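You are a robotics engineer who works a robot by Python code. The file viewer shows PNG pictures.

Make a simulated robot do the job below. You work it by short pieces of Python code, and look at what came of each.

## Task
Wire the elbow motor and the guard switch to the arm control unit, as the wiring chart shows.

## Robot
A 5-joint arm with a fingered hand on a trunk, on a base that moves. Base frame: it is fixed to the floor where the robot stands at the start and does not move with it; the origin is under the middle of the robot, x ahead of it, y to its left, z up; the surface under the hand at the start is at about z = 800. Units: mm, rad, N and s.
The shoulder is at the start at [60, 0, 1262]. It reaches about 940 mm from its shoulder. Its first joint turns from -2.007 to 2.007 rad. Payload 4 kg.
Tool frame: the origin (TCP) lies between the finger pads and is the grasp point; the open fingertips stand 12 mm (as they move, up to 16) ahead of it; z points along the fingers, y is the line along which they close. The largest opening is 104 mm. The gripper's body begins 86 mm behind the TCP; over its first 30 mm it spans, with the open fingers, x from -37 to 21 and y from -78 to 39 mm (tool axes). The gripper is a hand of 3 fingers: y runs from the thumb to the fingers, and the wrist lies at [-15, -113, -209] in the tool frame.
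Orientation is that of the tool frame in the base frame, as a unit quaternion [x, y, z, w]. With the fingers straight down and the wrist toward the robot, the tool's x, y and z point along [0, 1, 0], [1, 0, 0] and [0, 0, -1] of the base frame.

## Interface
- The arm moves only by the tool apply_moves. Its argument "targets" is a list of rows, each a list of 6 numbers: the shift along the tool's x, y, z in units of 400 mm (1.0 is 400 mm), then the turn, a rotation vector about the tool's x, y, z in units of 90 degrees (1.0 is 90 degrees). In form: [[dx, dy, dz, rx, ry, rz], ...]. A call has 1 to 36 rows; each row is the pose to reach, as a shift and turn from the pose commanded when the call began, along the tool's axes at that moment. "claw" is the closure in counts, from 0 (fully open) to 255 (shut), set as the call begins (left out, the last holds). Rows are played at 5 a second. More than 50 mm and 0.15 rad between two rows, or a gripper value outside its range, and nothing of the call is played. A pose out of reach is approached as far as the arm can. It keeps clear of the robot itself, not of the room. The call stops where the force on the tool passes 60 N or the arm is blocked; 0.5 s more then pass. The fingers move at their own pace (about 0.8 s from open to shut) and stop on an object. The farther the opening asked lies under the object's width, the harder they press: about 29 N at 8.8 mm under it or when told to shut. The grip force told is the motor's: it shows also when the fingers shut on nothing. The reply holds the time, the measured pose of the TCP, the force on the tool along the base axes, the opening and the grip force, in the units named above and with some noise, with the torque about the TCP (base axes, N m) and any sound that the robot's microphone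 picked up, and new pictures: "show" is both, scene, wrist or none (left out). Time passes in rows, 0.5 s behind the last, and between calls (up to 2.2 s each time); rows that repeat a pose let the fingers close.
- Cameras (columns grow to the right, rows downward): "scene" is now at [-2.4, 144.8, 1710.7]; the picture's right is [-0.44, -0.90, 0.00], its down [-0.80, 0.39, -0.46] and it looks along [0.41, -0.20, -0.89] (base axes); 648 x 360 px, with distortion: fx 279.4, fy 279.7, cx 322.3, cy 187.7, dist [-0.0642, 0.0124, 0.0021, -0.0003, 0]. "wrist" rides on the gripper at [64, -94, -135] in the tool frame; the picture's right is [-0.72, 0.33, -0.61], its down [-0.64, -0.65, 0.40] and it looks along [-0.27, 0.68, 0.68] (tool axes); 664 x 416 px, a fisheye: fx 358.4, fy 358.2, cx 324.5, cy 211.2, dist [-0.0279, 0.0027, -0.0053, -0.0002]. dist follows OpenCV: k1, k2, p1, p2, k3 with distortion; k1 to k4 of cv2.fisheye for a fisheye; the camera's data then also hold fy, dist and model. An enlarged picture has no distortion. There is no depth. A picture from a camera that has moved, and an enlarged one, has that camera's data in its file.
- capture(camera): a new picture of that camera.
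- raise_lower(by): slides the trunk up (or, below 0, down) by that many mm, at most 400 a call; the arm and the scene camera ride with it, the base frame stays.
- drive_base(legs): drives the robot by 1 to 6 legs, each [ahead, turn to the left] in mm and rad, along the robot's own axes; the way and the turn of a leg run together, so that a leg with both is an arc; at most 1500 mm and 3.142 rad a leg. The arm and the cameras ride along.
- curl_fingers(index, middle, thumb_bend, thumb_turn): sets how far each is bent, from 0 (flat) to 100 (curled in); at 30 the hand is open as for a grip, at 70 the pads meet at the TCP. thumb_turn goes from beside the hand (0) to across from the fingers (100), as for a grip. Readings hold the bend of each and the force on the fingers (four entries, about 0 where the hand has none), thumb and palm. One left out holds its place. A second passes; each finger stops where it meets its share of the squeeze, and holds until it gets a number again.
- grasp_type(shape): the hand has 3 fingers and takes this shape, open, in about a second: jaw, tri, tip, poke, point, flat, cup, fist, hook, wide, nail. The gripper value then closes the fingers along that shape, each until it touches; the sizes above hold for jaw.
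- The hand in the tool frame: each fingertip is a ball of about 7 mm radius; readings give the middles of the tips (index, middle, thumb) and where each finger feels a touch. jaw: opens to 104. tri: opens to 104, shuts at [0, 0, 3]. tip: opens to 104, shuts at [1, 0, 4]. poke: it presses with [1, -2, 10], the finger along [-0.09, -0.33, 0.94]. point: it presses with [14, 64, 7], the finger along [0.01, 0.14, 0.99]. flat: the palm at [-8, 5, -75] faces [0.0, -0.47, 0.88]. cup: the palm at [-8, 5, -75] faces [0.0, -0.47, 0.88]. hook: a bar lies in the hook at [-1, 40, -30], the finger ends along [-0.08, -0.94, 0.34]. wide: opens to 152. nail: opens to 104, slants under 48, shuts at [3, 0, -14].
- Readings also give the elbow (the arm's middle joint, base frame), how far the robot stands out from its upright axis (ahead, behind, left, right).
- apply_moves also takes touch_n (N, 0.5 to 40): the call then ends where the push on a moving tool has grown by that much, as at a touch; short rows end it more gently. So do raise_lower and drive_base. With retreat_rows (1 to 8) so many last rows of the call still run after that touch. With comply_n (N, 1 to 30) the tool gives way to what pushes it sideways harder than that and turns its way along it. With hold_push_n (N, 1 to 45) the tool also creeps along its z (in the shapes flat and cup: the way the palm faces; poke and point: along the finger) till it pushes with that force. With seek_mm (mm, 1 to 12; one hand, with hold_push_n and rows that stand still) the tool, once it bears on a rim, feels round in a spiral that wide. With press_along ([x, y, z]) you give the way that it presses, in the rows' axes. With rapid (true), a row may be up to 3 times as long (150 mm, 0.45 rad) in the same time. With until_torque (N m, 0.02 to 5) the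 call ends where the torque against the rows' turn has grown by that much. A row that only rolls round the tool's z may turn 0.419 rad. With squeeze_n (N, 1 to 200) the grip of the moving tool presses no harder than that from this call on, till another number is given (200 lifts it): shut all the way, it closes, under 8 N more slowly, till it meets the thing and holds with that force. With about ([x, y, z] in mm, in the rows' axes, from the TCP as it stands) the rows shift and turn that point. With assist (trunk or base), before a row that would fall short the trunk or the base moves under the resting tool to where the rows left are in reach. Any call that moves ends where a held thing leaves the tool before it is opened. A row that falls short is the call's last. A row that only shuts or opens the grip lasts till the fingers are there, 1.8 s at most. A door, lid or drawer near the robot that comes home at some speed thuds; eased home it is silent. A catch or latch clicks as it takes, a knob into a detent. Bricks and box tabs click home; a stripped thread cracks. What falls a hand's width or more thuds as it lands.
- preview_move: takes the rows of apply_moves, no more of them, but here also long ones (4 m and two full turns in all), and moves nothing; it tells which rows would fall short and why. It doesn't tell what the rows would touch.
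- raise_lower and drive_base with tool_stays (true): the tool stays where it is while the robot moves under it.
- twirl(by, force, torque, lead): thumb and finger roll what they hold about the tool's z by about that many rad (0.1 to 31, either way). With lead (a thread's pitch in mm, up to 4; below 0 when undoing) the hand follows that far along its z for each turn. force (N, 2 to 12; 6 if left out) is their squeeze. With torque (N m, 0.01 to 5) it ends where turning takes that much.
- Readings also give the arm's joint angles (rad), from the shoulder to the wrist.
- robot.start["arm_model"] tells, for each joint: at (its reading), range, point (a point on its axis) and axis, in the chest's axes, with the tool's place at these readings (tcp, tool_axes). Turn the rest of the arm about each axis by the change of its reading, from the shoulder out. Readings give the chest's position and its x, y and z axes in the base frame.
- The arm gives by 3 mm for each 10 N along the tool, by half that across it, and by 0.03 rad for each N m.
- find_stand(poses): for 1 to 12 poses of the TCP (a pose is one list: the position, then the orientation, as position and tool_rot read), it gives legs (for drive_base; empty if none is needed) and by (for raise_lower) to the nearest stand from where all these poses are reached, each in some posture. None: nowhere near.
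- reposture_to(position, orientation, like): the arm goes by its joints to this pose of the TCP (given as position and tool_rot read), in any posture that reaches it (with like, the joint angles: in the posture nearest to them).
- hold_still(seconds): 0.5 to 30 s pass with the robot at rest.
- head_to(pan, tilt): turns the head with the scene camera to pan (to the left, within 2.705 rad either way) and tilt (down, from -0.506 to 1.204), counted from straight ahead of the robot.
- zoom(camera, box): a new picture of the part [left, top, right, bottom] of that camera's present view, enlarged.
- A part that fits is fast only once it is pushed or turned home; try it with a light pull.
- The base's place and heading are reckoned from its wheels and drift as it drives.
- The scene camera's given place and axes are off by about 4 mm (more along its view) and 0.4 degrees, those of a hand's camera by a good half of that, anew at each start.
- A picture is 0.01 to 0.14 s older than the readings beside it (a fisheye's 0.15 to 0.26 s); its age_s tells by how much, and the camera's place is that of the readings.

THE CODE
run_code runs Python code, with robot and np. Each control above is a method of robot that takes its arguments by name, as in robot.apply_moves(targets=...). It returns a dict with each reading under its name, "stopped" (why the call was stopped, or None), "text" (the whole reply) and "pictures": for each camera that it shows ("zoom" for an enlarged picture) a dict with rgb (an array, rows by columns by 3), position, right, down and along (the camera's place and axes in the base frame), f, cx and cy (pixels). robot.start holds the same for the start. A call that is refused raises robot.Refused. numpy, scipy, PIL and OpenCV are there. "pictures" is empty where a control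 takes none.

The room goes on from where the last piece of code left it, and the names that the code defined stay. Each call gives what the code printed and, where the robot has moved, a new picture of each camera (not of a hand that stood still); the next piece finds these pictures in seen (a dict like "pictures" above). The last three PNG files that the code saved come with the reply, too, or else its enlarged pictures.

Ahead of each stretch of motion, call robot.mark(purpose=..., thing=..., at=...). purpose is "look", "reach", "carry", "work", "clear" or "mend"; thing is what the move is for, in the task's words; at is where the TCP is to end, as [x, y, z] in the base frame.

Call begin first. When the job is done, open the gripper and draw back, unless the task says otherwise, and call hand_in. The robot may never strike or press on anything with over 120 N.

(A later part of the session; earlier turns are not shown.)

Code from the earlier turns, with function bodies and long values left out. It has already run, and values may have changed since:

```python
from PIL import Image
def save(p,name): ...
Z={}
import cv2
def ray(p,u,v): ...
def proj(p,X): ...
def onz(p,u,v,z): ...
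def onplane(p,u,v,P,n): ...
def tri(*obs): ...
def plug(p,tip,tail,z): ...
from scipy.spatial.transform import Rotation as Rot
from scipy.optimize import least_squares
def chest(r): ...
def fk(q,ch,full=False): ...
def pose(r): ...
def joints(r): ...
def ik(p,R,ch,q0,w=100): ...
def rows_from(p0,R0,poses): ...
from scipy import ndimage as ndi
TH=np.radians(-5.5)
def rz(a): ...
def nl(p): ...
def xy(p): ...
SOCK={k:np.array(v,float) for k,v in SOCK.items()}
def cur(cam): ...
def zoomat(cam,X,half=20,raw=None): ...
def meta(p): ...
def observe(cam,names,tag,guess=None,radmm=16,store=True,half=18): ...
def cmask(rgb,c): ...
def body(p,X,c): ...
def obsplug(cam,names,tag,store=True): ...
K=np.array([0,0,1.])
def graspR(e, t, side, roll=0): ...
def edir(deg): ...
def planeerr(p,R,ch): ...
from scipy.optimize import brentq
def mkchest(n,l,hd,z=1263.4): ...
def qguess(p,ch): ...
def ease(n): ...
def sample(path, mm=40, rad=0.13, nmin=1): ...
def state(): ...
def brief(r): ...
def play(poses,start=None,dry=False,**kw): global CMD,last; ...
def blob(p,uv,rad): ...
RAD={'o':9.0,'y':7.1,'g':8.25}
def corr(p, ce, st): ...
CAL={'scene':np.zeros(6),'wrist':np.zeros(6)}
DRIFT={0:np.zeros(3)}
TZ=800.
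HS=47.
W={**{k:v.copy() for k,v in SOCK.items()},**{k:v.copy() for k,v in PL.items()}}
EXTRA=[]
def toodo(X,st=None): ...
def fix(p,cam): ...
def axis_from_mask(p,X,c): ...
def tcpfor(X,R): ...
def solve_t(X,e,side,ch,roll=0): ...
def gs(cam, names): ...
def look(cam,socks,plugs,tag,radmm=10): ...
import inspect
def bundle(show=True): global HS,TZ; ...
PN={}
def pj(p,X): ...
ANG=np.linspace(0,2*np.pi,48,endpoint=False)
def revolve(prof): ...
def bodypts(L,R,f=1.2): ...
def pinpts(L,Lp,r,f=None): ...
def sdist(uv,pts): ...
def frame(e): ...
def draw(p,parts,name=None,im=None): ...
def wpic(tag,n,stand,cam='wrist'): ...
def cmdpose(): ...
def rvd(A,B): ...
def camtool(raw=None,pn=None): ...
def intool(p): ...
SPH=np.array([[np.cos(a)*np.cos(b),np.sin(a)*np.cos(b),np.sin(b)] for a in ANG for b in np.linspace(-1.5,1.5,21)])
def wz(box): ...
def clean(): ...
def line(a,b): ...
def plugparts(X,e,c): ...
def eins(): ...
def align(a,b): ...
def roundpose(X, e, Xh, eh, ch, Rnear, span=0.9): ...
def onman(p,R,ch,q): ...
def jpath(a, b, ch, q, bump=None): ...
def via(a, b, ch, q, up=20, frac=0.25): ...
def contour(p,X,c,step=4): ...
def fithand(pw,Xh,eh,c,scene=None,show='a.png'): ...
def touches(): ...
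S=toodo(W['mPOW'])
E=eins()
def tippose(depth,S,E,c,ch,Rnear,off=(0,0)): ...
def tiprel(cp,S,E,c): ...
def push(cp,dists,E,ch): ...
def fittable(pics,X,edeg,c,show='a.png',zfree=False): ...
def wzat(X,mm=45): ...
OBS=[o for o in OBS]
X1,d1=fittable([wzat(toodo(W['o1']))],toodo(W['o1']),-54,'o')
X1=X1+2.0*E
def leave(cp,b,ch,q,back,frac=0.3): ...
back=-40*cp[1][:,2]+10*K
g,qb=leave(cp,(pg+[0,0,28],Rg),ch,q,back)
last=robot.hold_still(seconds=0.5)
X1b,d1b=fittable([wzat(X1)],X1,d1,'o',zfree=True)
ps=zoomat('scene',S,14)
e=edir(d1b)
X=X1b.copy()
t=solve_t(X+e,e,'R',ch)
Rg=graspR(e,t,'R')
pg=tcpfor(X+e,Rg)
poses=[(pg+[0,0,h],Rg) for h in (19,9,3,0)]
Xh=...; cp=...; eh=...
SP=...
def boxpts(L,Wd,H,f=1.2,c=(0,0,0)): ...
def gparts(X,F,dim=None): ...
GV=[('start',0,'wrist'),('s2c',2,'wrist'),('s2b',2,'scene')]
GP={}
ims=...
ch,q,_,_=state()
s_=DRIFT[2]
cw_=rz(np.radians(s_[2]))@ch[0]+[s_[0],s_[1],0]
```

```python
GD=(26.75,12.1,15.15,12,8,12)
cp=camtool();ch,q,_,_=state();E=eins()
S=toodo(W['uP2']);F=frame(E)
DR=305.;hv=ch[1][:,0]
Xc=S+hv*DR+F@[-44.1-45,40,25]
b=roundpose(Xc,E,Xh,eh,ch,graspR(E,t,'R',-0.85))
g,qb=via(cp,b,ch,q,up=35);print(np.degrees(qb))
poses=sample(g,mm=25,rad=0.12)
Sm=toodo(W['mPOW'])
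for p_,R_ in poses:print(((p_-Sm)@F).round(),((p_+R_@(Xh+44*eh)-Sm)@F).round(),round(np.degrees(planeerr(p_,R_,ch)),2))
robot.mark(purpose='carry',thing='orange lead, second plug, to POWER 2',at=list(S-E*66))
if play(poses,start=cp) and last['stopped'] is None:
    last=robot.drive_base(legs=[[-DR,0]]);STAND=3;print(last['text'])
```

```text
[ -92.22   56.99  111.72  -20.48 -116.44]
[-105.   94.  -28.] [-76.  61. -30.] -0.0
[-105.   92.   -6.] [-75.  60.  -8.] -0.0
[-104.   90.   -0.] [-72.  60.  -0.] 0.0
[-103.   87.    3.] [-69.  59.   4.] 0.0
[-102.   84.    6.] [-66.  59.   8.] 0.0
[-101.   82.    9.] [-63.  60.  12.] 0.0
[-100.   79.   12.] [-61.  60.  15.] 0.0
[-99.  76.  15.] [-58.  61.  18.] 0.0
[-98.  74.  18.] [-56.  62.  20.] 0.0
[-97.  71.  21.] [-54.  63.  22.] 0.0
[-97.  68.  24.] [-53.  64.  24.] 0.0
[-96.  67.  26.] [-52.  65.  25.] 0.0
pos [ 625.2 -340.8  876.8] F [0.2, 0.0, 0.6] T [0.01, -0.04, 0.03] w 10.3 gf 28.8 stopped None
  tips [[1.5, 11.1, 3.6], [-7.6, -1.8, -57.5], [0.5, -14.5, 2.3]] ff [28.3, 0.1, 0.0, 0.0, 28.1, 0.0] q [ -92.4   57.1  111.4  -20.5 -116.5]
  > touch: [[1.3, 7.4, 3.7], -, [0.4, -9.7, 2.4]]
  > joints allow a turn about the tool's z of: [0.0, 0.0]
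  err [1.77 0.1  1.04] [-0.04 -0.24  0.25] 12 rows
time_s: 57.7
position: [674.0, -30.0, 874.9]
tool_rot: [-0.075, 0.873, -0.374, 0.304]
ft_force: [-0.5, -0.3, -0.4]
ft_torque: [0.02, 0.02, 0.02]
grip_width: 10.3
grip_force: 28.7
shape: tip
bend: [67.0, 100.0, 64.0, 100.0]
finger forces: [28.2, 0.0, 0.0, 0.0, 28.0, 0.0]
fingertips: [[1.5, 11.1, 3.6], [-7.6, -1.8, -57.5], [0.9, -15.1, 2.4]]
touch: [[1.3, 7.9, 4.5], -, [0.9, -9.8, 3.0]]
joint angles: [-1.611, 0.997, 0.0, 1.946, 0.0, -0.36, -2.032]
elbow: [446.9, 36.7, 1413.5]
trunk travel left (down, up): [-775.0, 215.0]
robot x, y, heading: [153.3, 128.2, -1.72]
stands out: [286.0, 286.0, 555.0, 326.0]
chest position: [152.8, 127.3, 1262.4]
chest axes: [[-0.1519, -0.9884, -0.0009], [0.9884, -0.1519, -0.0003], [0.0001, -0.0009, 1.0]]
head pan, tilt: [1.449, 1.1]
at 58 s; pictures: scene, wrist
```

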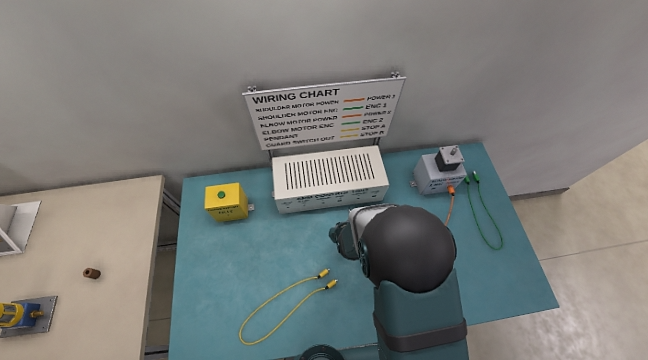

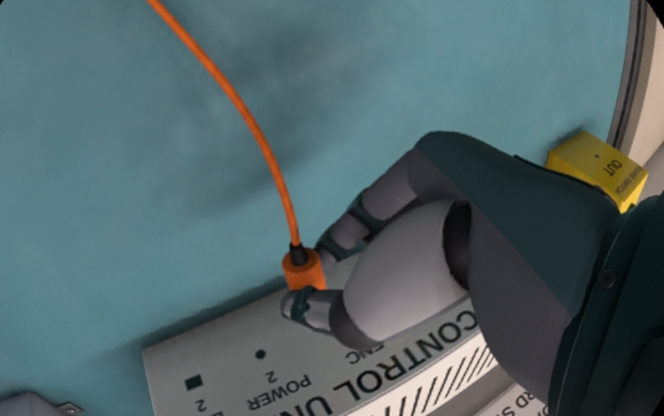

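```python
last=robot.hold_still(seconds=0.5)
DRIFT[3]=DRIFT[2].copy();RAD['g']=7.57;RAD['y']=7.0
STALE={'s1','s2b','s2c'}
src=inspect.getsource(bundle) if False else None
def bundle(show=True):
    global TZ,HS
    names=sorted({o['name'] for o in OBS});stands=sorted({o['stand'] for o in OBS}-{0})
    wt=sorted({o['tag'] for o in OBS if o['cam']=='wrist'})
    x0=np.r_[CAL['scene'],CAL['wrist'],TZ,HS,np.concatenate([DRIFT.get(s,DRIFT[max(DRIFT)]) for s in stands]),np.concatenate([W[n][:2] for n in names]),np.concatenate([PN.get(t_,np.zeros(6)) for t_ in wt])]
    def unpack(x):
        cal={'scene':x[:6],'wrist':x[6:12]};i=14;dr={0:np.zeros(3)}
        for s in stands: dr[s]=x[i:i+3];i+=3
        P={}
        for n in names: P[n]=np.r_[x[i:i+2],x[12]+(x[13] if n in SOCK else RAD.get(n,RAD[n[0]]))];i+=2
        return cal,dr,P,dict(zip(wt,x[i:].reshape(-1,6)))
    for o in OBS:
        if 'dc' not in o:
            C=Rot.from_matrix(np.c_[o['p']['right'],o['p']['down'],o['p']['along']]).as_matrix();o['C']=C
            d=np.array([(o['uv'][0]-o['p']['cx'])/o['p']['f'],(o['uv'][1]-o['p']['cy'])/o['p']['f'],1]);o['dc']=d/np.linalg.norm(d)
    Cs=np.array([o['C'] for o in OBS]);Ds=np.array([o['dc'] for o in OBS]);Os=np.array([o['p']['position'] for o in OBS])
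    sg=np.array([(0.45 if o['cam']=='scene' else 0.15)*(1 if o['name'] in SOCK else 2) for o in OBS])
    def res(x,detail=False):
        cal,dr,P,pn=unpack(x)
        ce=np.array([cal[o['cam']]+(pn[o['tag']] if o['cam']=='wrist' else 0) for o in OBS]);st=np.array([dr[o['stand']] for o in OBS])
        Rz=Rot.from_rotvec(np.radians(st[:,2:3])*K)
        oo=Rz.apply(Os+np.einsum('nij,nj->ni',Cs,ce[:,:3]))+st*[1,1,0]
        d=Rz.apply(np.einsum('nij,nj->ni',Cs,Rot.from_rotvec(np.radians(ce[:,3:])).apply(Ds)))
        e=np.cross(d,np.array([P[o['name']] for o in OBS])-oo)
        if detail:return np.linalg.norm(e,axis=1)
        r=[(e/sg[:,None]).ravel(),cal['scene']/[3,3,5,.35,.35,.35],cal['wrist']/[1.8,1.8,3,.2,.2,.2],[(x[12]-800)/15,(x[13]-50)/3]]
        for t in wt:r.append(pn[t]/[.5,.5,.5,.08,.08,.08]/(3 if t in STALE else 1))
        U=[P[n] for n in names if n[0]=='u']
        a=P['uA'];d=P['uE2']-a;d/=np.linalg.norm(d)
        r.append([np.cross(d,u-a)[2]/0.1 for u in U])
        for f in EXTRA:r.append(f(x[12],x[13],P,cal,dr))
        return np.concatenate(r)
    s=least_squares(res,x0,loss='soft_l1',f_scale=2);cal,dr,P,pn=unpack(s.x)
    CAL.update(cal);DRIFT.update(dr);W.update(P);TZ,HS=s.x[12:14];PN.update(pn)
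    sd=np.sqrt(np.diag(np.linalg.pinv(s.jac.T@s.jac)))
    if show:
        lw=[o['tag'] for o in OBS if o['cam']=='wrist'][-1]
        print('cal',CAL);print('table',TZ.round(2),'hs',HS.round(2),sd[12:14],'drift',dr[STAND],lw,pn[lw])
        D=res(s.x,True);print('rms',np.sqrt(np.mean(np.square(D))).round(2),[(o['tag'],o['cam'][0],o['name'],float(round(d,2))) for o,d in zip(OBS,D) if d>0.7])
        d=W['uA']-W['uE2'];print('unit normal',np.degrees(np.arctan2(d[1],d[0]))-90)
def where():
    ch=chest(last);s_=DRIFT[STAND];c=nl(rz(np.radians(s_[2]))@ch[0]+[s_[0],s_[1],0]);h=np.degrees(np.arctan2(ch[1][1,0],ch[1][0,0]))+s_[2]+5.5
    print('base centre n,l,z',c,'heading',round(h,2));return c,h
clean()
look('scene',['gOUT','uA','uB','uP1','uE1','mENC'],['y1','y2','g1','g2'],'s3',radmm=16)
look('wrist',['uP2','uE2','gOUT'],[],'s3',radmm=13)
bundle();where()
```

```text
gOUT [296.5 190.4] off mm [-8.4  4.1] area mm2 15.6 0.99
uA [304.3 183.4] off mm [-7.6  2.8] area mm2 15.0 0.99
uB [297.2 182.2] off mm [-7.5  2.5] area mm2 15.3 0.99
uP1 [298.2 186.9] off mm [-7.6  2.3] area mm2 18.6 0.99
uE1 [298.4 186.3] off mm [-7.6  2.1] area mm2 51.4 0.96
mENC [297.3 183.2] off mm [-8.5  1.1] area mm2 56.5 0.96
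y1 [302.8 189.3] [545.39  96.46 807.76] rect mm [15.53 31.33]
y2 [310.5 186.2] [507.39  81.71 807.96] rect mm [15.82 31.71]
g1 [309.9 186.4] [ 723.95 -512.13  806.58] rect mm [29.95 22.52]
g2 [303.3 179.1] [ 721.54 -550.97  806.53] rect mm [33.87 23.12]
uP2 [416.6 243.6] off mm [ 7.7 -7. ] area mm2 51.8 1.0
uE2 [435.8 284. ] off mm [10.2 -8.6] area mm2 181.3 0.96
gOUT [343.9 304.2] off mm [ 8.3 -9. ] area mm2 41.6 1.0
cal {'scene': array([ 1.27, -2.6 ,  2.19,  0.34, -0.01, -0.11]), 'wrist': array([ 0.08,  0.24,  0.2 , -0.1 , -0.09,  0.23])}
table 799.94 hs 49.67 [1.08 0.46] drift [-8.01 -6.33  2.04] s3 [ 0.22  0.35 -0.37 -0.06  0.02  0.01]
rms 0.28 [('s3', 's', 'g1', 1.75)]
unit normal -5.437267079580096
base centre n,l,z [ 126.58  139.99 1261.6 ] heading -91.2
at 58 s; pictures: scene, wrist, obs_scene.png, plug_scene.png, obs_wrist.png
```

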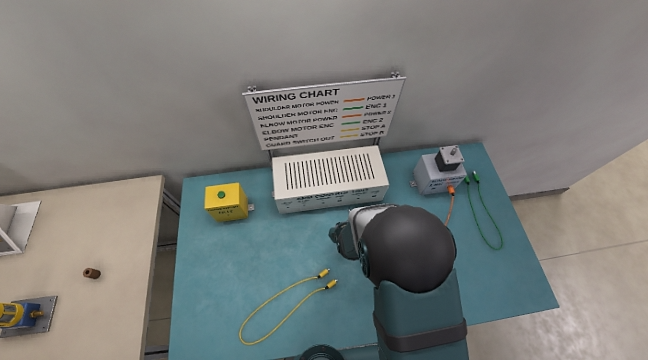

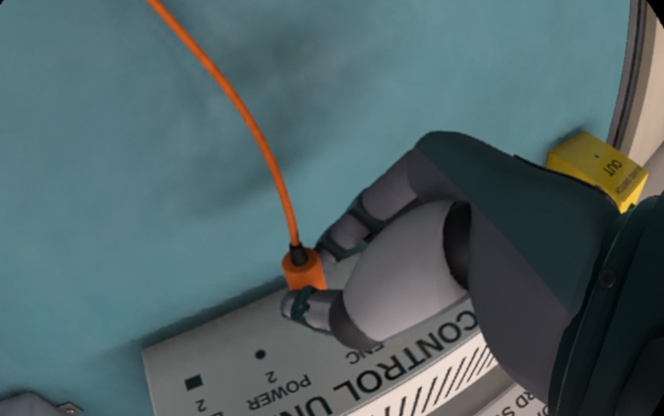

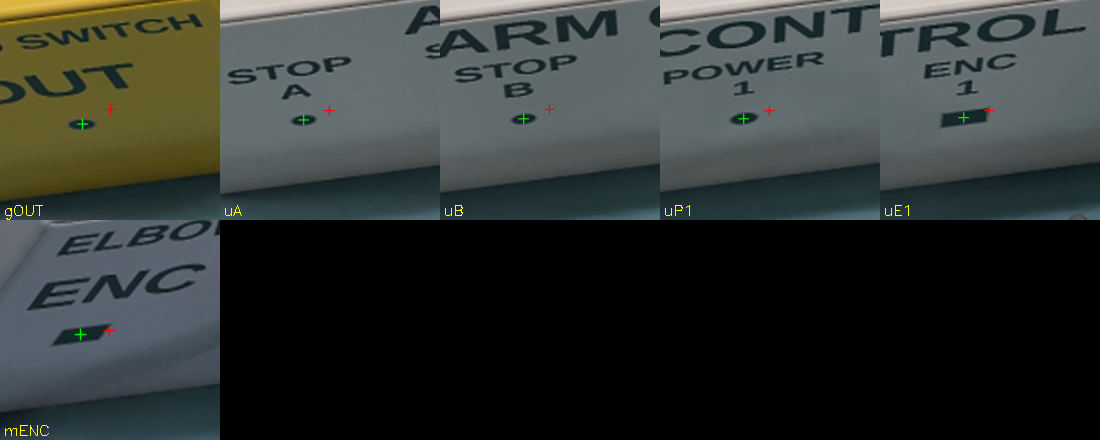

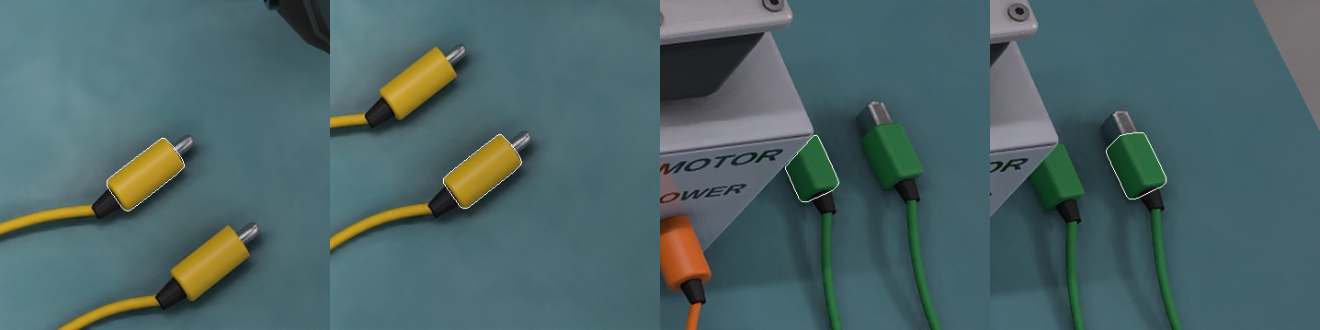

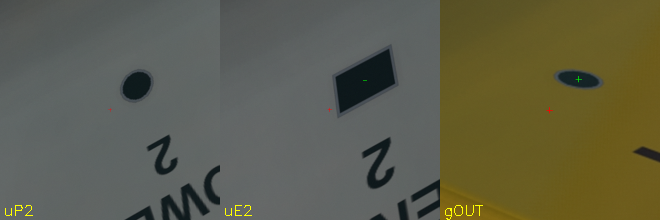

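```python
OBS=[o for o in OBS if not(o['tag']=='s3' and o['name']=='g1')];bundle();clean()
TOUCH=touches();Xh,eh=fithand(wz([255,215,365,325]),Xh,eh,'o')
cp=camtool(pn=PN['s3']);ch,q,_,_=state();E=eins();S=toodo(W['uP2']);tiprel(cp,S,E,'o')
b=tippose(-12,S,E,'o',ch,cp[1]);m=tippose(-20,S,E,'o',ch,cp[1],(2,1))
f,qb=jpath(cp,m,ch,q);poses=sample(f,mm=22)[:-1]+[m,b]
robot.mark(purpose='carry',thing='orange lead, second plug, to POWER 2',at=list(b[0]))
play(poses,start=cp)
last=robot.hold_still(seconds=0.5)
look('wrist',['uP2','uE2'],[],'s3b',radmm=6);bundle()
cp=camtool(pn=PN['s3b']);S=toodo(W['uP2']);E=eins();tiprel(cp,S,E,'o')
ps=zoomat('scene',S,14);draw(fix(ps,'scene'),plugparts(cp[0]+cp[1]@Xh,cp[1]@eh,'o')+[S+SPH*3.5],'b.png');
```

```text
cal {'scene': array([ 1.09, -2.76,  2.24,  0.34,  0.  , -0.1 ]), 'wrist': array([ 0.07,  0.38,  0.24, -0.09, -0.07,  0.22])}
table 799.93 hs 49.76 [1.08 0.46] drift [-8.18 -6.02  2.01] s3 [ 0.21  0.36 -0.38 -0.06  0.02  0.01]
rms 0.15 []
unit normal -5.449217692441707
Xh [ 1.97 -1.36  1.78] eh [-0.77 -0.05  0.63] t 39.33 tip [-32.1   -3.55  29.69] axis off pinch [-0.45  0.21 -0.54] cost 4.9
tip rel [-43.48  41.78  27.02] dir [-0.75  3.54]
pos [698.8 -75.5 850.4] F [0.2, -0.5, -0.4] T [-0.02, -0.03, 0.04] w 10.3 gf 29.3 stopped None
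  tips [[1.5, 11.1, 3.6], [-7.6, -1.8, -57.5], [0.9, -15.1, 2.4]] ff [28.1, 0.0, 0.1, 0.1, 28.0, 0.0] q [ -88.    62.6  100.8  -12.1 -122.2]
  > touch: [[0.9, 7.5, 3.8], -, [0.7, -10.5, 3.2]]
  > joints allow a turn about the tool's z of: [0.0, 0.0]
  err [ 0.1   0.29 -0.06] [-0.11 -0.16 -0.07] 5 rows
uP2 [336.9 331.7] off mm [0.3 2.4] area mm2 37.3 0.98
uE2 no blob
cal {'scene': array([ 0.82, -3.29,  1.88,  0.33,  0.  , -0.09]), 'wrist': array([ 0.28, -0.14,  0.37, -0.1 , -0.06,  0.24])}
table 800.11 hs 49.85 [1.07 0.46] drift [-8.05 -6.07  2.01] s3b [-0.14 -0.89  0.26  0.08 -0.01  0.01]
rms 0.15 []
unit normal -5.454781978832784
tip rel [-12.19  -0.19   0.99] dir [0.02 0.09]
at 60 s; pictures: scene, wrist, a.png, obs_wrist.png, b.png
```

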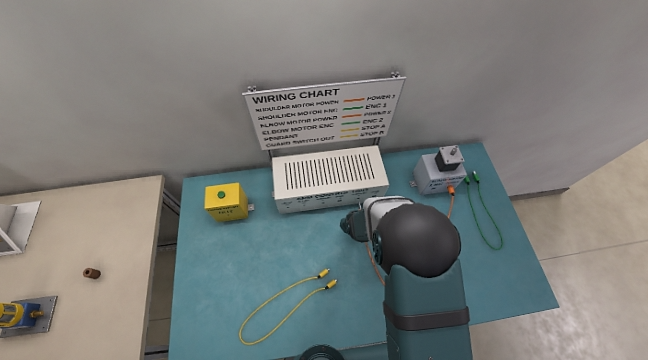

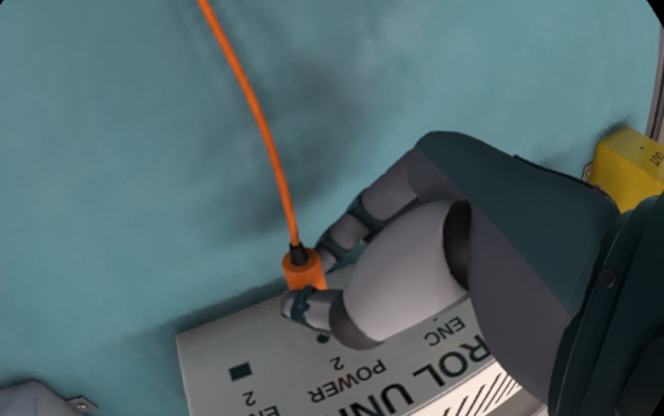

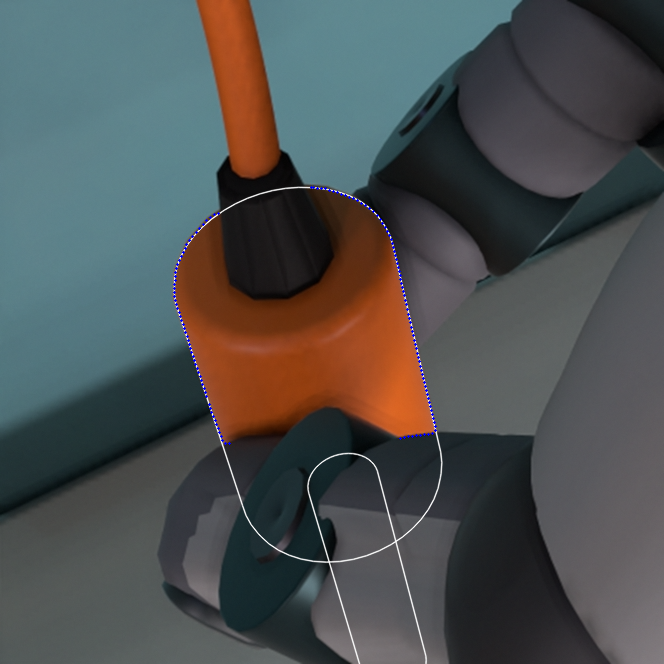

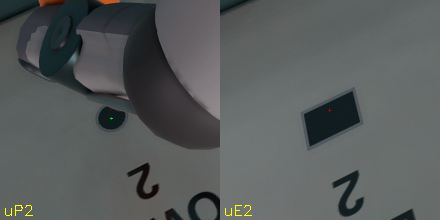

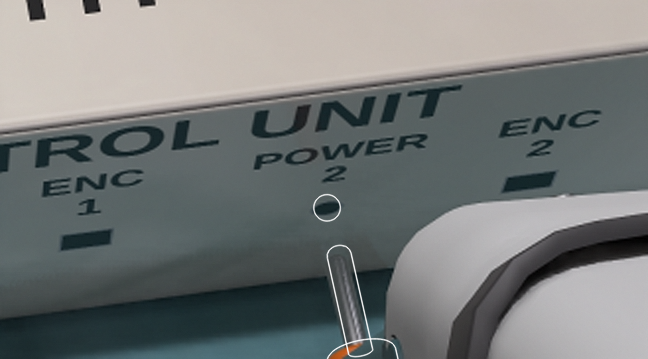

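```python
def blob(p,uv,rad):
    g=p['rgb'].astype(float).mean(2); g=ndi.gaussian_filter(g,0.8)
    u,v=uv; H,W_=g.shape
    yy,xx=np.mgrid[:H,:W_]; rr=np.hypot(xx-u,yy-v); m=rr<rad
    if m.sum()<10: return None
    bg=np.percentile(g[(rr<max(rad*1.2,p['f']*0.055))],70); lo=np.percentile(g[m],0.7); th=(bg+lo)/2
    if lo>0.75*bg: return None
    lab,n=ndi.label(g<th); best=None
    for i in np.unique(lab[m]):
        if i==0: continue
        mm=lab==i; a=mm.sum()
        if a<25 or mm[0].any() or mm[-1].any() or mm[:,0].any() or mm[:,-1].any(): continue
        c=np.array([xx[mm].mean(),yy[mm].mean()])
        cov=np.cov(np.c_[xx[mm],yy[mm]].T); fill=a/(4*np.pi*np.sqrt(max(np.linalg.det(cov),1e-6)))
        if fill<0.92: continue
        d=np.hypot(*(c-uv))
        if d<rad and(best is None or d<best[0]): best=(d,c,a,fill,mm)
    return best
OBS=[o for o in OBS if not(o['tag']=='s3b')]
clean();look('wrist',['uE2','gOUT'],[],'s3b',radmm=8);look('scene',['uP2','uE1'],[],'s3b',radmm=8);bundle()
Xh,eh=fithand(wz([255,215,365,325]),Xh,eh,'o',show=None)
S=toodo(W['uP2']);E=eins();tiprel(camtool(),S,E,'o');cp=camtool(pn=PN['s3b']);tiprel(cp,S,E,'o')
p=wz([290,305,355,370]);pf=corr(p,CAL['wrist']+PN['s3b'],np.zeros(3))
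def ring(S,E,r): return S+np.array([[0,r*np.cos(a),r*np.sin(a)] for a in ANG])@frame(E).T
draw(pf,[ring(S,E,3.7)],'a.png');print(PN)
```

```text
uE2 [363.6 310.8] off mm [0.3 1.3] area mm2 149.6 0.96
gOUT [298.6 351.2] off mm [ 2.4 -0.1] area mm2 55.3 1.0
uP2 [325.9 181.1] off mm [-0. -0.] area mm2 21.2 0.99
uE1 [328.4 176. ] off mm [-0.1  0.1] area mm2 52.3 0.96
cal {'scene': array([ 0.99, -3.06,  1.96,  0.34, -0.  , -0.1 ]), 'wrist': array([ 0.25, -0.03,  0.4 , -0.1 , -0.08,  0.25])}
table 800.13 hs 49.85 [1.06 0.46] drift [-8.12 -5.92  2.  ] s3b [-0.19 -0.67  0.45  0.05 -0.03  0.05]
rms 0.15 []
unit normal -5.4328170449622775
Xh [ 2.22 -1.18  1.31] eh [-0.77 -0.05  0.63] t 39.29 tip [-31.87  -3.58  29.2 ] axis off pinch [-0.59  0.35 -0.69] cost 5.5
tip rel [-11.85  -0.35   2.1 ] dir [-0.16  0.4 ]
tip rel [-12.26  -0.27   1.13] dir [-0.2   0.33]
{'s1': array([ 0.82, -0.3 ,  0.89, -0.2 ,  0.03,  1.99]), 's2': array([-0.05, -0.06, -0.19,  0.01,  0.01, -0.05]), 's2b': array([ 0.81, -0.62,  0.58,  0.26, -0.1 ,  0.08]), 'start': array([-0.08,  0.13,  0.2 , -0.01, -0.  , -0.01]), 's2c': array([ 0.25,  0.39, -0.35,  0.05,  0.08,  0.29]), 's2d': array([-0.17, -0.09, -0.01,  0.01, -0.02, -0.01]), 's3': array([ 0.32,  0.81, -0.62, -0.1 ,  0.03, -0.03]), 's3b': array([-0.19, -0.67,  0.45,  0.05, -0.03,  0.05])}
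at 60 s; pictures: obs_wrist.png, obs_scene.png, a.png
```

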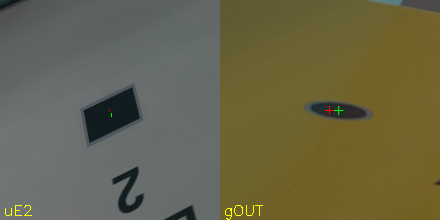

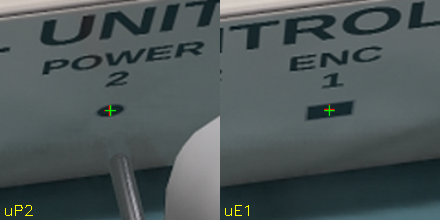

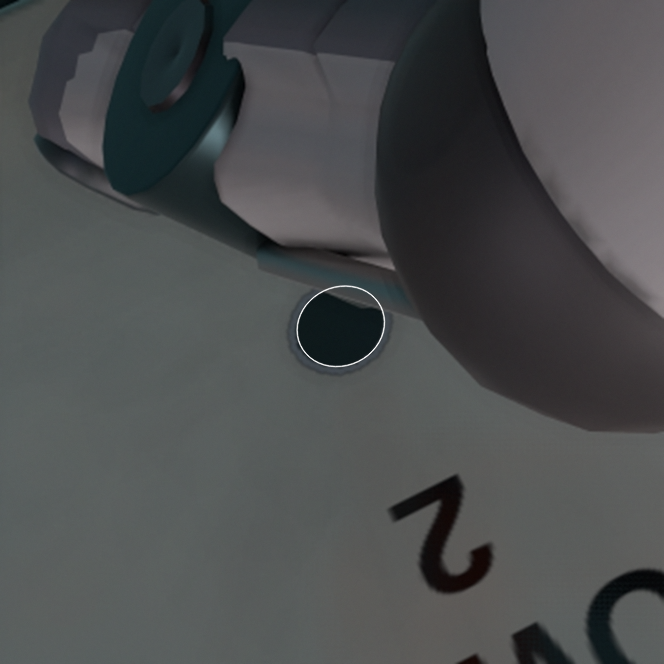

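```python
ch,q,_,_=state()
poses=[tippose(d,S,E,'o',ch,cp[1]) for d in(-8,-4,-1,2,6,10,14,18)]
robot.mark(purpose='work',thing='orange lead, second plug, into POWER 2',at=list(poses[-1][0]+12*E))
play(poses,start=cp,touch_n=7)
c2=camtool();tiprel(c2,S,E,'o')
if last['stopped'] is None:
    poses=push(c2,np.r_[np.arange(2,18.1,2),18.5,18.5],E,ch)
    play(poses,start=c2,touch_n=24);tiprel(camtool(),S,E,'o')
clean();ps=zoomat('scene',S,14);draw(fix(ps,'scene'),plugparts(S-14.1*E,E,'o')[:1],'b.png');
```

```text
pos [727.5 -79.2 849.8] F [-3.2, 1.9, -0.3] T [0.02, 0.02, 0.03] w 10.4 gf 28.8 stopped None
  tips [[1.5, 11.1, 3.6], [-7.6, -1.8, -57.5], [2.4, -14.7, 1.6]] ff [28.9, 0.0, 0.0, 0.0, 27.8, 0.1] q [ -88.1   64.8   93.9   -6.6 -122.1]
  > touch: [[1.2, 7.8, 4.6], -, [1.6, -10.9, 2.7]]
  > joints allow a turn about the tool's z of: [0.0, 0.0]
  err [-1.75  0.76 -0.93] [ 0.25  0.29 -0.02] 8 rows
tip rel [16.17 -0.35 -0.17] dir [-0.22 -0.39]
pos [742.1 -80.2 851.5] F [-10.6, 1.4, 3.3] T [0.0, -0.02, -0.03] w 10.5 gf 29.4 stopped None
  tips [[1.5, 11.1, 3.6], [-7.6, -1.8, -57.5], [3.3, -15.6, 2.4]] ff [28.4, 0.0, 0.0, 0.0, 30.5, 0.1] q [ -88.3   66.1   90.    -3.9 -121.8]
  > touch: [[1.5, 6.4, 4.4], -, [3.9, -10.2, 3.2]]
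  > joints allow a turn about the tool's z of: [0.0, 0.0]
  err [-3.67  2.13  0.64] [ 0.05 -0.02  0.06] 11 rows
tip rel [31.04  0.1   0.23] dir [-0.31 -0.4 ]
at 65 s; pictures: scene, wrist, b.png
```

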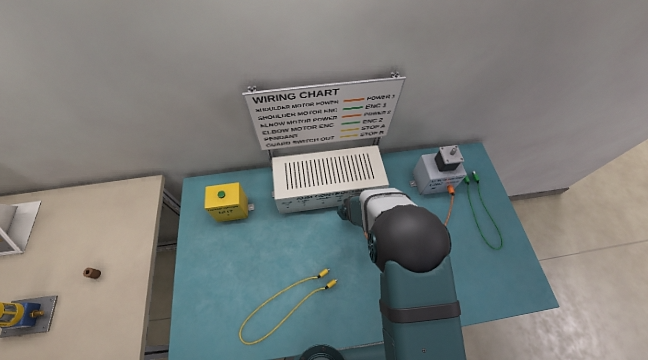

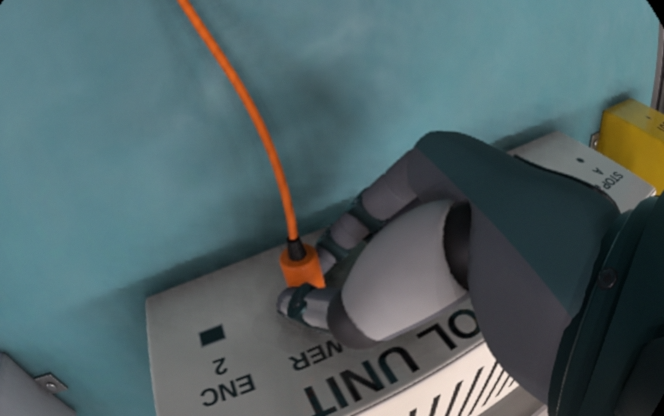

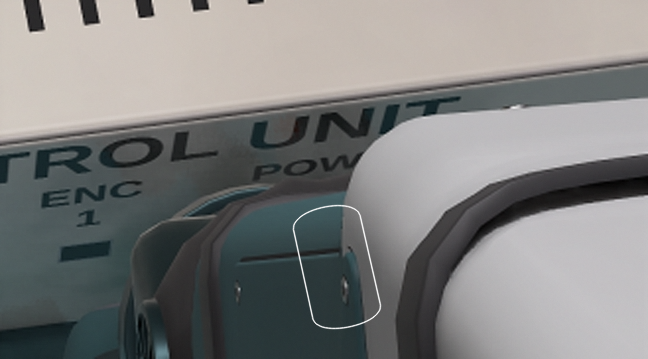

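```python
c2=camtool();ch,q,_,_=state()
poses=push(c2,[1.5,3,4.5,5.5,5.5],E,ch)
robot.mark(purpose='work',thing='orange lead, second plug, press home',at=list(c2[0]+3*E))
play(poses,start=c2,touch_n=13);tiprel(camtool(),S,E,'o')
clean();save(wz([255,215,365,325]),'a.png')
```

```text
pos [744.5 -81.1 850.9] F [-15.1, 5.1, 3.2] T [-0.03, -0.05, -0.1] w 10.6 gf 29.3 stopped None
  tips [[1.5, 11.1, 3.6], [-7.6, -1.8, -57.5], [3.1, -13.5, 1.8]] ff [30.4, 0.0, 0.1, 0.0, 37.2, 0.0] q [ -88.3   66.4   89.4   -3.4 -121.8]
  > touch: [[1.3, 6.8, 4.2], -, [1.3, -11.7, 3.8]]
  > joints allow a turn about the tool's z of: [0.0, 0.0]
  > heard: snap
  err [-3.19  0.97 -0.37] [-0.03  0.08  0.1 ] 5 rows
tip rel [32.95  0.32  0.12] dir [-0.23 -0.55]
at 66 s; pictures: scene, wrist, a.png
```

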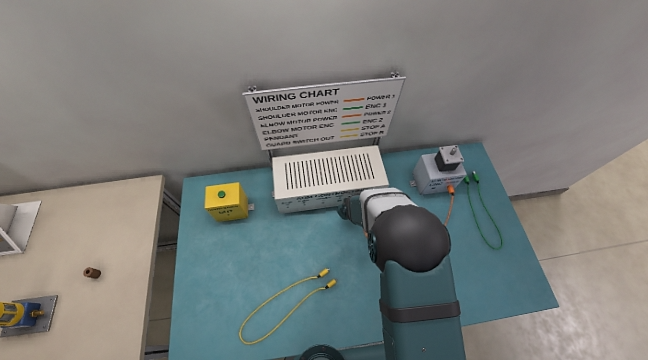

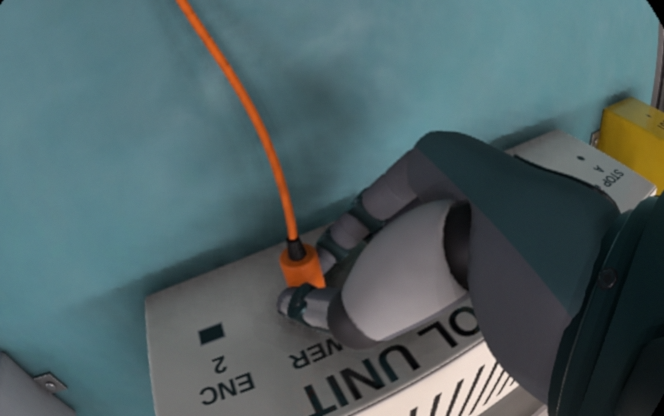

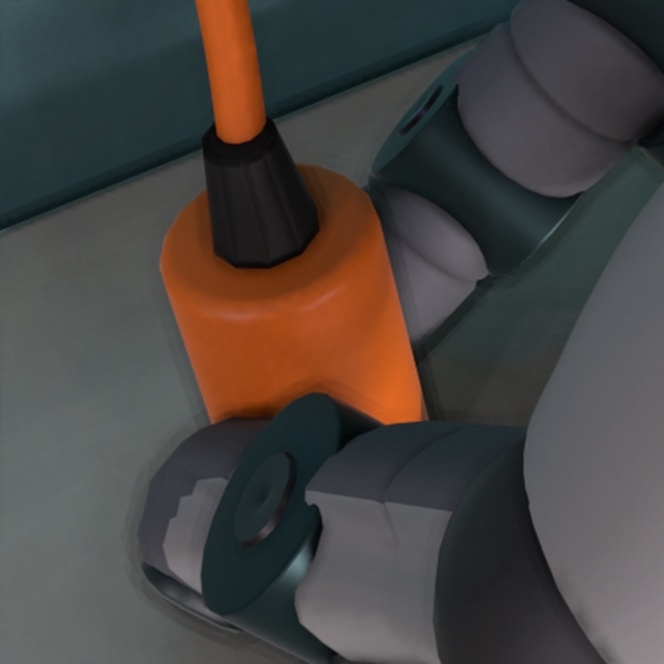

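```python
c2=camtool();ch,q,_,_=state();pA=np.array(last['position'])
poses=push(c2,[-4,-8,-11,-12,-12,-12],E,ch)
robot.mark(purpose='work',thing='orange lead, second plug, light pull to check',at=list(c2[0]-3*E))
play(poses,start=c2);tiprel(camtool(),S,E,'o');print('moved',(np.array(last['position'])-pA)@frame(E))
```

```text
pos [743.  -80.6 851.3] F [1.0, -0.3, 0.6] T [-0.01, -0.08, -0.05] w 10.1 gf 28.9 stopped None
  tips [[1.5, 11.1, 3.6], [-7.6, -1.8, -57.5], [-0.6, -15.1, 2.1]] ff [28.1, 0.0, 0.1, 0.0, 31.7, 0.0] q [ -88.2   65.8   90.7   -4.8 -121.9]
  > mean force: [1.56, -0.88, 0.14]
  > touch: [[1.1, 8.1, 4.6], -, [0.2, -11.0, 2.3]]
  > joints allow a turn about the tool's z of: [0.0, 0.0]
  err [10.74 -0.73  0.03] [-0.14 -0.52 -0.09] 6 rows
tip rel [30.89 -0.32  0.08] dir [-0.23 -0.13]
moved [-1.55  0.3   0.4 ]
at 68 s; pictures: scene, wrist
```

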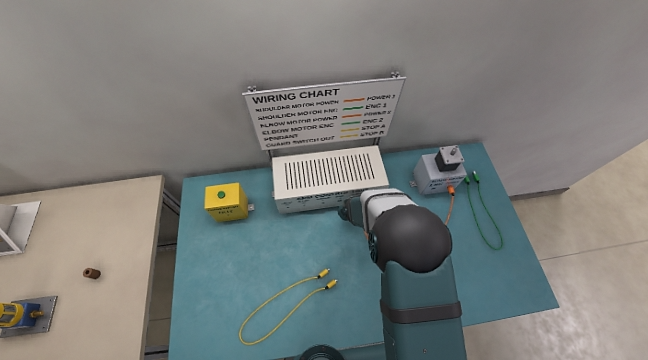

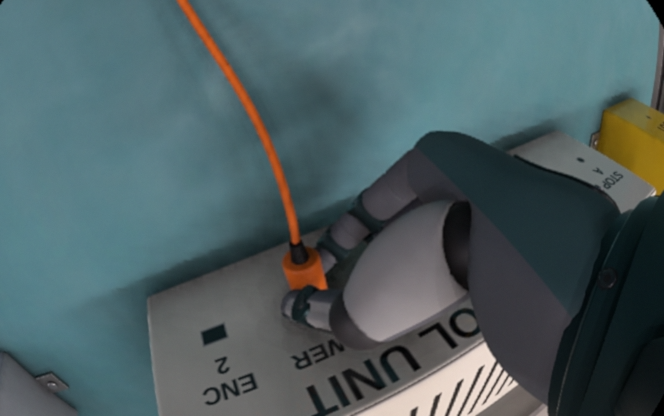

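```python
c2=camtool();pA=np.array(last['position'])
play(push(c2,[-2,-2,-2],E,ch),start=c2);print('moved',(np.array(last['position'])-pA)@frame(E))
```

```text
pos [742.6 -83.5 851.5] F [4.7, -2.0, 1.3] T [-0.01, -0.09, -0.07] w 10.0 gf 29.0 stopped None
  tips [[1.5, 11.1, 3.6], [-7.6, -1.8, -57.5], [-0.6, -15.1, 2.1]] ff [27.5, 0.0, 0.0, 0.0, 30.9, 0.0] q [ -88.2   65.7   91.    -5.1 -121.9]
  > mean force: [4.59, -1.96, 0.0]
  > touch: [[0.7, 8.2, 4.1], -, [-0.7, -10.1, 2.9]]
  > joints allow a turn about the tool's z of: [0.0, 0.0]
  err [ 2.57 -1.96  0.59] [ 0.03 -0.32  0.03] 3 rows
moved [-0.02 -2.93  0.2 ]
at 68 s; pictures: scene, wrist
```

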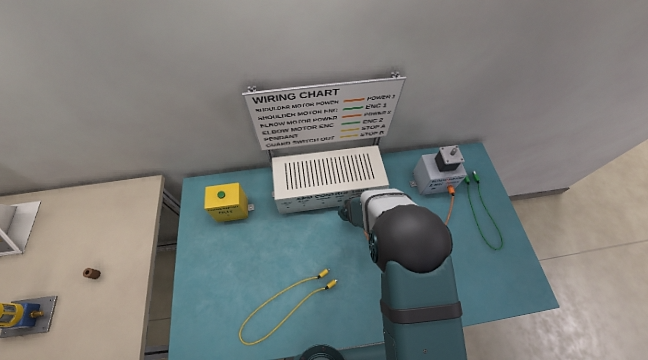

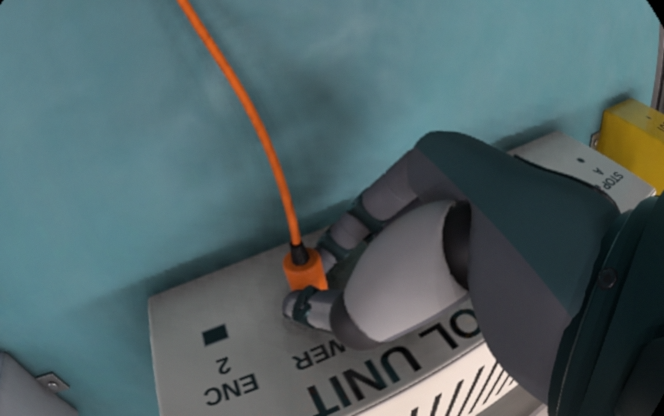

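```python
r=robot.zoom(camera='scene',box=[405,135,495,200]);pz=r['pictures']['zoom'];clean();save(pz,'a.png');Z['mot3']=pz
```

```text
at 68 s; pictures: a.png
```

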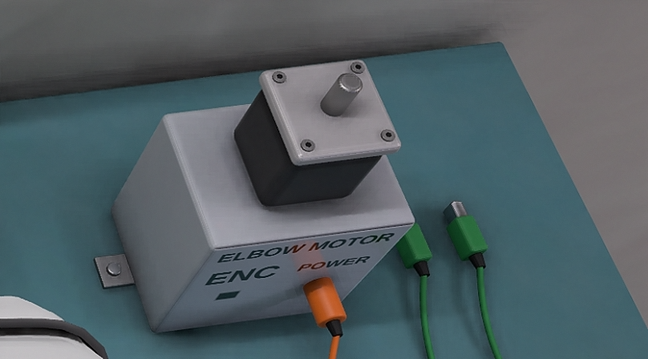

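```python
A_=corr(Z['mot'],CAL['scene'],DRIFT[0]);B_=corr(Z['mot3'],CAL['scene'],DRIFT[3])
for n,a,b in [('shaft',(321,31),(350,82)),('FLscrew',(299,95),(307,146)),('FRscrew',(366,77),(388,135)),('BL',(271,48),(279,76)),('topFL',(249,215),(213,250)),('topFR',(421,168),(415,221)),('topBL',(197,122),(163,116))]:
    X_,e_=tri((A_,*a),(B_,*b));print(n,nl(X_),e_)
BOX={'unit':([748,-88,790],[890,284,920]),'motor':([748,-357,790],[870,-224,920]),'stepper':([775,-325,900],[845,-257,985]),'shaft':([800,-298,900],[820,-284,1015]),'guard':([749,390,790],[860,500,935]),'chart':([895,-110,790],[990,300,1300]),'table':([305,-550,700],[960,637,800]),
 'oM':([710,-330,840],[748,-310,860]),'oU':([710,-2,840],[748,18,860])}
def handpts(tips):
    P=[(tips[0],7),(tips[2],7.5),(tips[0]*0.55+np.array([4,52,-45])*0.45,9),((4,tips[0][1]*0.45+34,-36),9),((-10,30,-69),12),((10,30,-69),12),((-10,8,-22),9)]
    P+=[(tips[2]+[0,-12,-14],10),((0,tips[2][1]*0.5-32,-38),12),((0,-55,-68),20),((64,-94,-135),24),((40,-92,-150),18),((-15,-113,-209),55),((-15,-80,-165),48),((-15,-55,-132),42)]
    P+=[((x,y,z),6) for x in(-31,15) for y in(-72,-20,33) for z in(-92,-116)]
    return np.array([p for p,r in P],float),np.array([r for p,r in P])
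def toworld(X): s=DRIFT[STAND];return np.atleast_2d(X)@rz(np.radians(s[2])).T+[s[0],s[1],0]
def clear(poses,tips=None,skip=(),show=True):
    P,r=handpts(np.array(tips if tips is not None else last['fingertips'],float));best={}
    for i,(p,R) in enumerate(poses):
        X=toworld(P@R.T+p)@rz(-TH).T
        for k,(lo,hi) in BOX.items():
            if k in skip:continue
            d=np.linalg.norm(np.maximum(np.maximum(np.array(lo)-X,X-np.array(hi)),0),axis=1)-r;j=d.argmin()
            if k not in best or d[j]<best[k][0]:best[k]=(round(float(d[j]),1),i,int(j))
    if show:print({k:v for k,v in best.items() if v[0]<45})
    return best
def od(n,l,z): return toodo(xy([n,l,z]))
def odir(a): return edir(a-5.5-DRIFT[STAND][2])
cp=camtool();ch,q,_,_=state();chlow=(ch[0]-[0,0,135],ch[1])
tL=np.radians(55)
for n,l in(('g2',-476),('g1',-436),('g2 topple',-475-12),('g1 topple',-447)):
    X=od(790.5,l,808);a=brentq(lambda a:planeerr(tcpfor(X,graspR(odir(a),tL,'L')),graspR(odir(a),tL,'L'),ch),-25,25)
    Rg=graspR(odir(a),tL,'L');qq,er,ea=ik(tcpfor(X,Rg),Rg,chlow,np.radians([-50,80,40,0,60]));print(n,'yaw',round(a,1),np.degrees(qq),er.round(2));clear([(tcpfor(X,Rg),Rg)],[[0,22,4],[0,0,0],[0,-22,3]])
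```

```text
shaft [ 801.13 -292.12 1009.86] [0.12 0.12]
FLscrew [ 777.36 -268.8   985.22] [0.08 0.08]
FRscrew [ 777.79 -317.03  985.44] [0.13 0.13]
BL [ 826.94 -269.91  984.22] [0.08 0.08]
topFL [ 750.25 -227.06  921.45] [0.11 0.11]
topFR [ 754.57 -357.79  917.12] [0.12 0.12]
topBL [ 848.78 -227.93  919.33] [0.01 0.01]
g2 yaw 0.0 [-48.66  90.97  32.9   -6.64  67.17] 0.0
{'motor': (22.4, 0, 10), 'table': (0.3, 0, 0)}
g1 yaw 2.0 [-50.67  83.49  48.82 -15.08  67.17] 0.0
{'motor': (11.3, 0, 9), 'stepper': (43.2, 0, 10), 'table': (0.3, 0, 0), 'oM': (27.7, 0, 14)}
g2 topple yaw -0.5 [-48.13  94.69  25.28  -2.74  67.17] 0.0
{'motor': (28.0, 0, 10), 'table': (0.3, 0, 0)}
g1 topple yaw 1.5 [-50.1   85.12  45.27 -13.16  67.17] 0.0
{'motor': (17.3, 0, 10), 'table': (0.3, 0, 0), 'oM': (35.4, 0, 14)}
at 68 s; pictures: none, as the robot has not moved
```

```python
BOX['stepper']=([770,-325,900],[835,-261,988]);BOX['motor']=([748,-358,790],[852,-225,921])
def Lpose(X,t,ch):
    a=brentq(lambda a:planeerr(tcpfor(X,graspR(odir(a),t,'L')),graspR(odir(a),t,'L'),ch),-40,40);R=graspR(odir(a),t,'L');return tcpfor(X,R),R,a
pb,Rb,a=Lpose(od(725,-470,860+135),tL,ch);print(a)
qb=ik(pb,Rb,ch,np.radians([-48,70,60,-10,67]))[0];print(np.degrees(qb))
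back=-40*cp[1][:,2]+12*K
qa=ik(cp[0]+back,cp[1],ch,q)[0];nE=odir(0)
def g(s):
    s2=np.clip((s-0.06)/0.94,0,1);s2=s2*s2*(3-2*s2)*0.3+s2*0.7;k=np.clip(s/0.14,0,1)
    qq=qa+(qb-qa)*s2;p=cp[0]+back+(pb-cp[0]-back)*s2+np.sin(np.pi*s2)*(-25*nE+25*K)-back*(1-k)**2
    return (p,onman(p,fk(qq,ch)[1],ch,qq)[0]) if s<1 else (pb,Rb)
poses=sample(g,mm=40,rad=0.142);print(len(poses))
print([tuple(nl(toworld(p_)[0]).round()) for p_,_ in poses[::3]])
clear(poses[2:],[[0,35,4],[0,0,0],[0,-35,3]])
clear([(pb-[0,0,h],Rb) for h in(0,45,90,135)],[[0,35,4],[0,0,0],[0,-35,3]])
play(poses,start=cp,dry=True)
```

```text
-2.782431991022928
[-45.84  70.63  66.64 -20.03  67.17]
30
[(np.float64(727.0), np.float64(16.0), np.float64(865.0)), (np.float64(706.0), np.float64(-18.0), np.float64(903.0)), (np.float64(700.0), np.float64(-70.0), np.float64(922.0)), (np.float64(695.0), np.float64(-122.0), np.float64(939.0)), (np.float64(692.0), np.float64(-174.0), np.float64(954.0)), (np.float64(693.0), np.float64(-227.0), np.float64(967.0)), (np.float64(695.0), np.float64(-279.0), np.float64(977.0)), (np.float64(701.0), np.float64(-333.0), np.float64(985.0)), (np.float64(708.0), np.float64(-387.0), np.float64(991.0)), (np.float64(717.0), np.float64(-442.0), np.float64(995.0))]
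{'unit': (17.9, 6, 0), 'motor': (40.1, 12, 0), 'stepper': (30.2, 15, 2), 'oU': (5.1, 0, 0)}
{}
30 rows; would fall short: row 25, 26, 27, 28, 29, 30 (row 25: the arm can't take that pose from this posture; short by 20.0 mm and 6.056 rad; another posture of the arm reaches the last pose; with assist the robot looks for a place from which the rows are in reach)
fingertips at the last pose, as now bent (base frame): [[668.0, -564.0, 995.0], [615.0, -541.0, 1023.0], [670.0, -539.0, 995.0]]
at 68 s; pictures: scene, wrist
```

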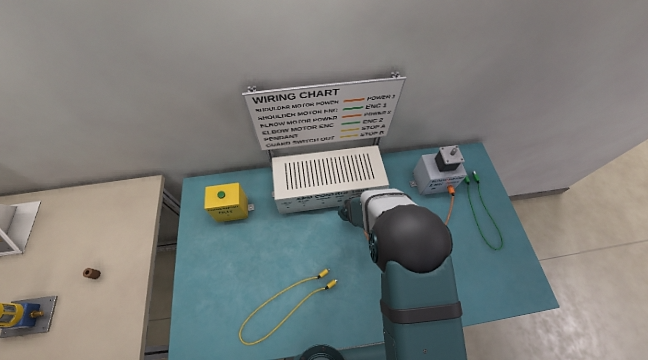

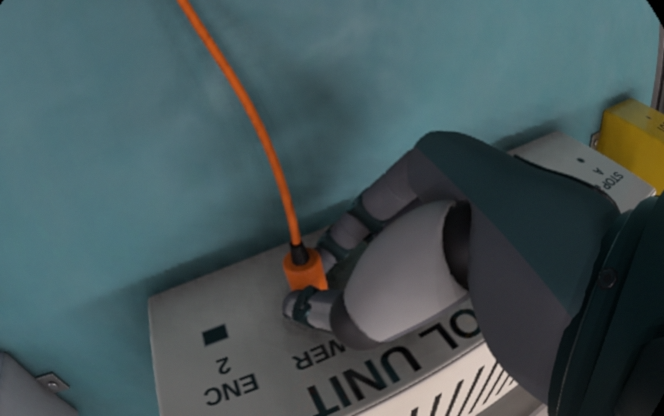

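```python
def rows_from(p0,R0,poses):
    out=[];prev=np.zeros(3)
    for p,R in poses:
        v=Rot.from_matrix(R0.T@R).as_rotvec();m=np.linalg.norm(v)
        if m>1e-6:
            v2=v*(m-2*np.pi)/m
            if np.linalg.norm(v2-prev)<np.linalg.norm(v-prev):v=v2
        prev=v;out.append(list(np.r_[R0.T@(p-p0)/400,v/(np.pi/2)]))
    return out
tx=robot.preview_move(targets=rows_from(*cp,poses))['text'];print(tx)
if tx.startswith('every'):
    robot.mark(purpose='clear',thing='orange lead, second plug',at=list(poses[2][0]))
    play([cp],start=cp,claw=175)
    robot.mark(purpose='reach',thing='green lead, right plug',at=list(od(790,-476,815)))
    play(poses,start=cp)
    clean();ps=zoomat('scene',S,16);draw(fix(ps,'scene'),plugparts(S-14.1*E,E,'o')[:1],'b.png')
    save(wz([290,170,420,300]),'a.png')
```

```text
every row is in reach
fingertips at the last pose, as now bent (base frame): [[668.0, -564.0, 995.0], [615.0, -541.0, 1023.0], [670.0, -539.0, 995.0]]
pos [741.2 -82.8 851.8] F [-1.6, 0.5, 0.0] T [0.0, -0.01, -0.05] w 37.1 gf 0.0 stopped None
  tips [[0.4, 23.6, 4.4], [-9.3, -3.2, -46.8], [0.0, -29.0, 2.4]] ff [0.0, 0.0, 0.0, 0.0, 1.5, 0.0] q [ -88.2   65.7   91.    -5.1 -121.9]
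  > mean force: [0.05, 0.08, 0.01]
  > touch: [-, -, [-5.6, -31.0, 12.1]]
  > joints allow a turn about the tool's z of: [0.0, 0.0]
  err [0.67 0.47 1.05] [-0.03 -0.09 -0.07] 1 rows
pos [ 666.1 -551.2  997.3] F [-0.5, -0.3, 0.1] T [-0.02, -0.01, -0.02] w 33.6 gf 0.2 stopped None
  tips [[0.4, 23.6, 4.4], [-9.3, -3.2, -46.8], [0.4, -25.0, 3.2]] ff [0.1, 0.1, 0.0, 0.0, 0.0, 0.0] q [-46.1  70.5  66.7 -19.9  67.3]
  > joints allow a turn about the tool's z of: [0.0, 0.0]
  err [2.93 3.06 0.69] [0.16 0.   0.29] 30 rows
at 77 s; pictures: scene, wrist, b.png, a.png
```

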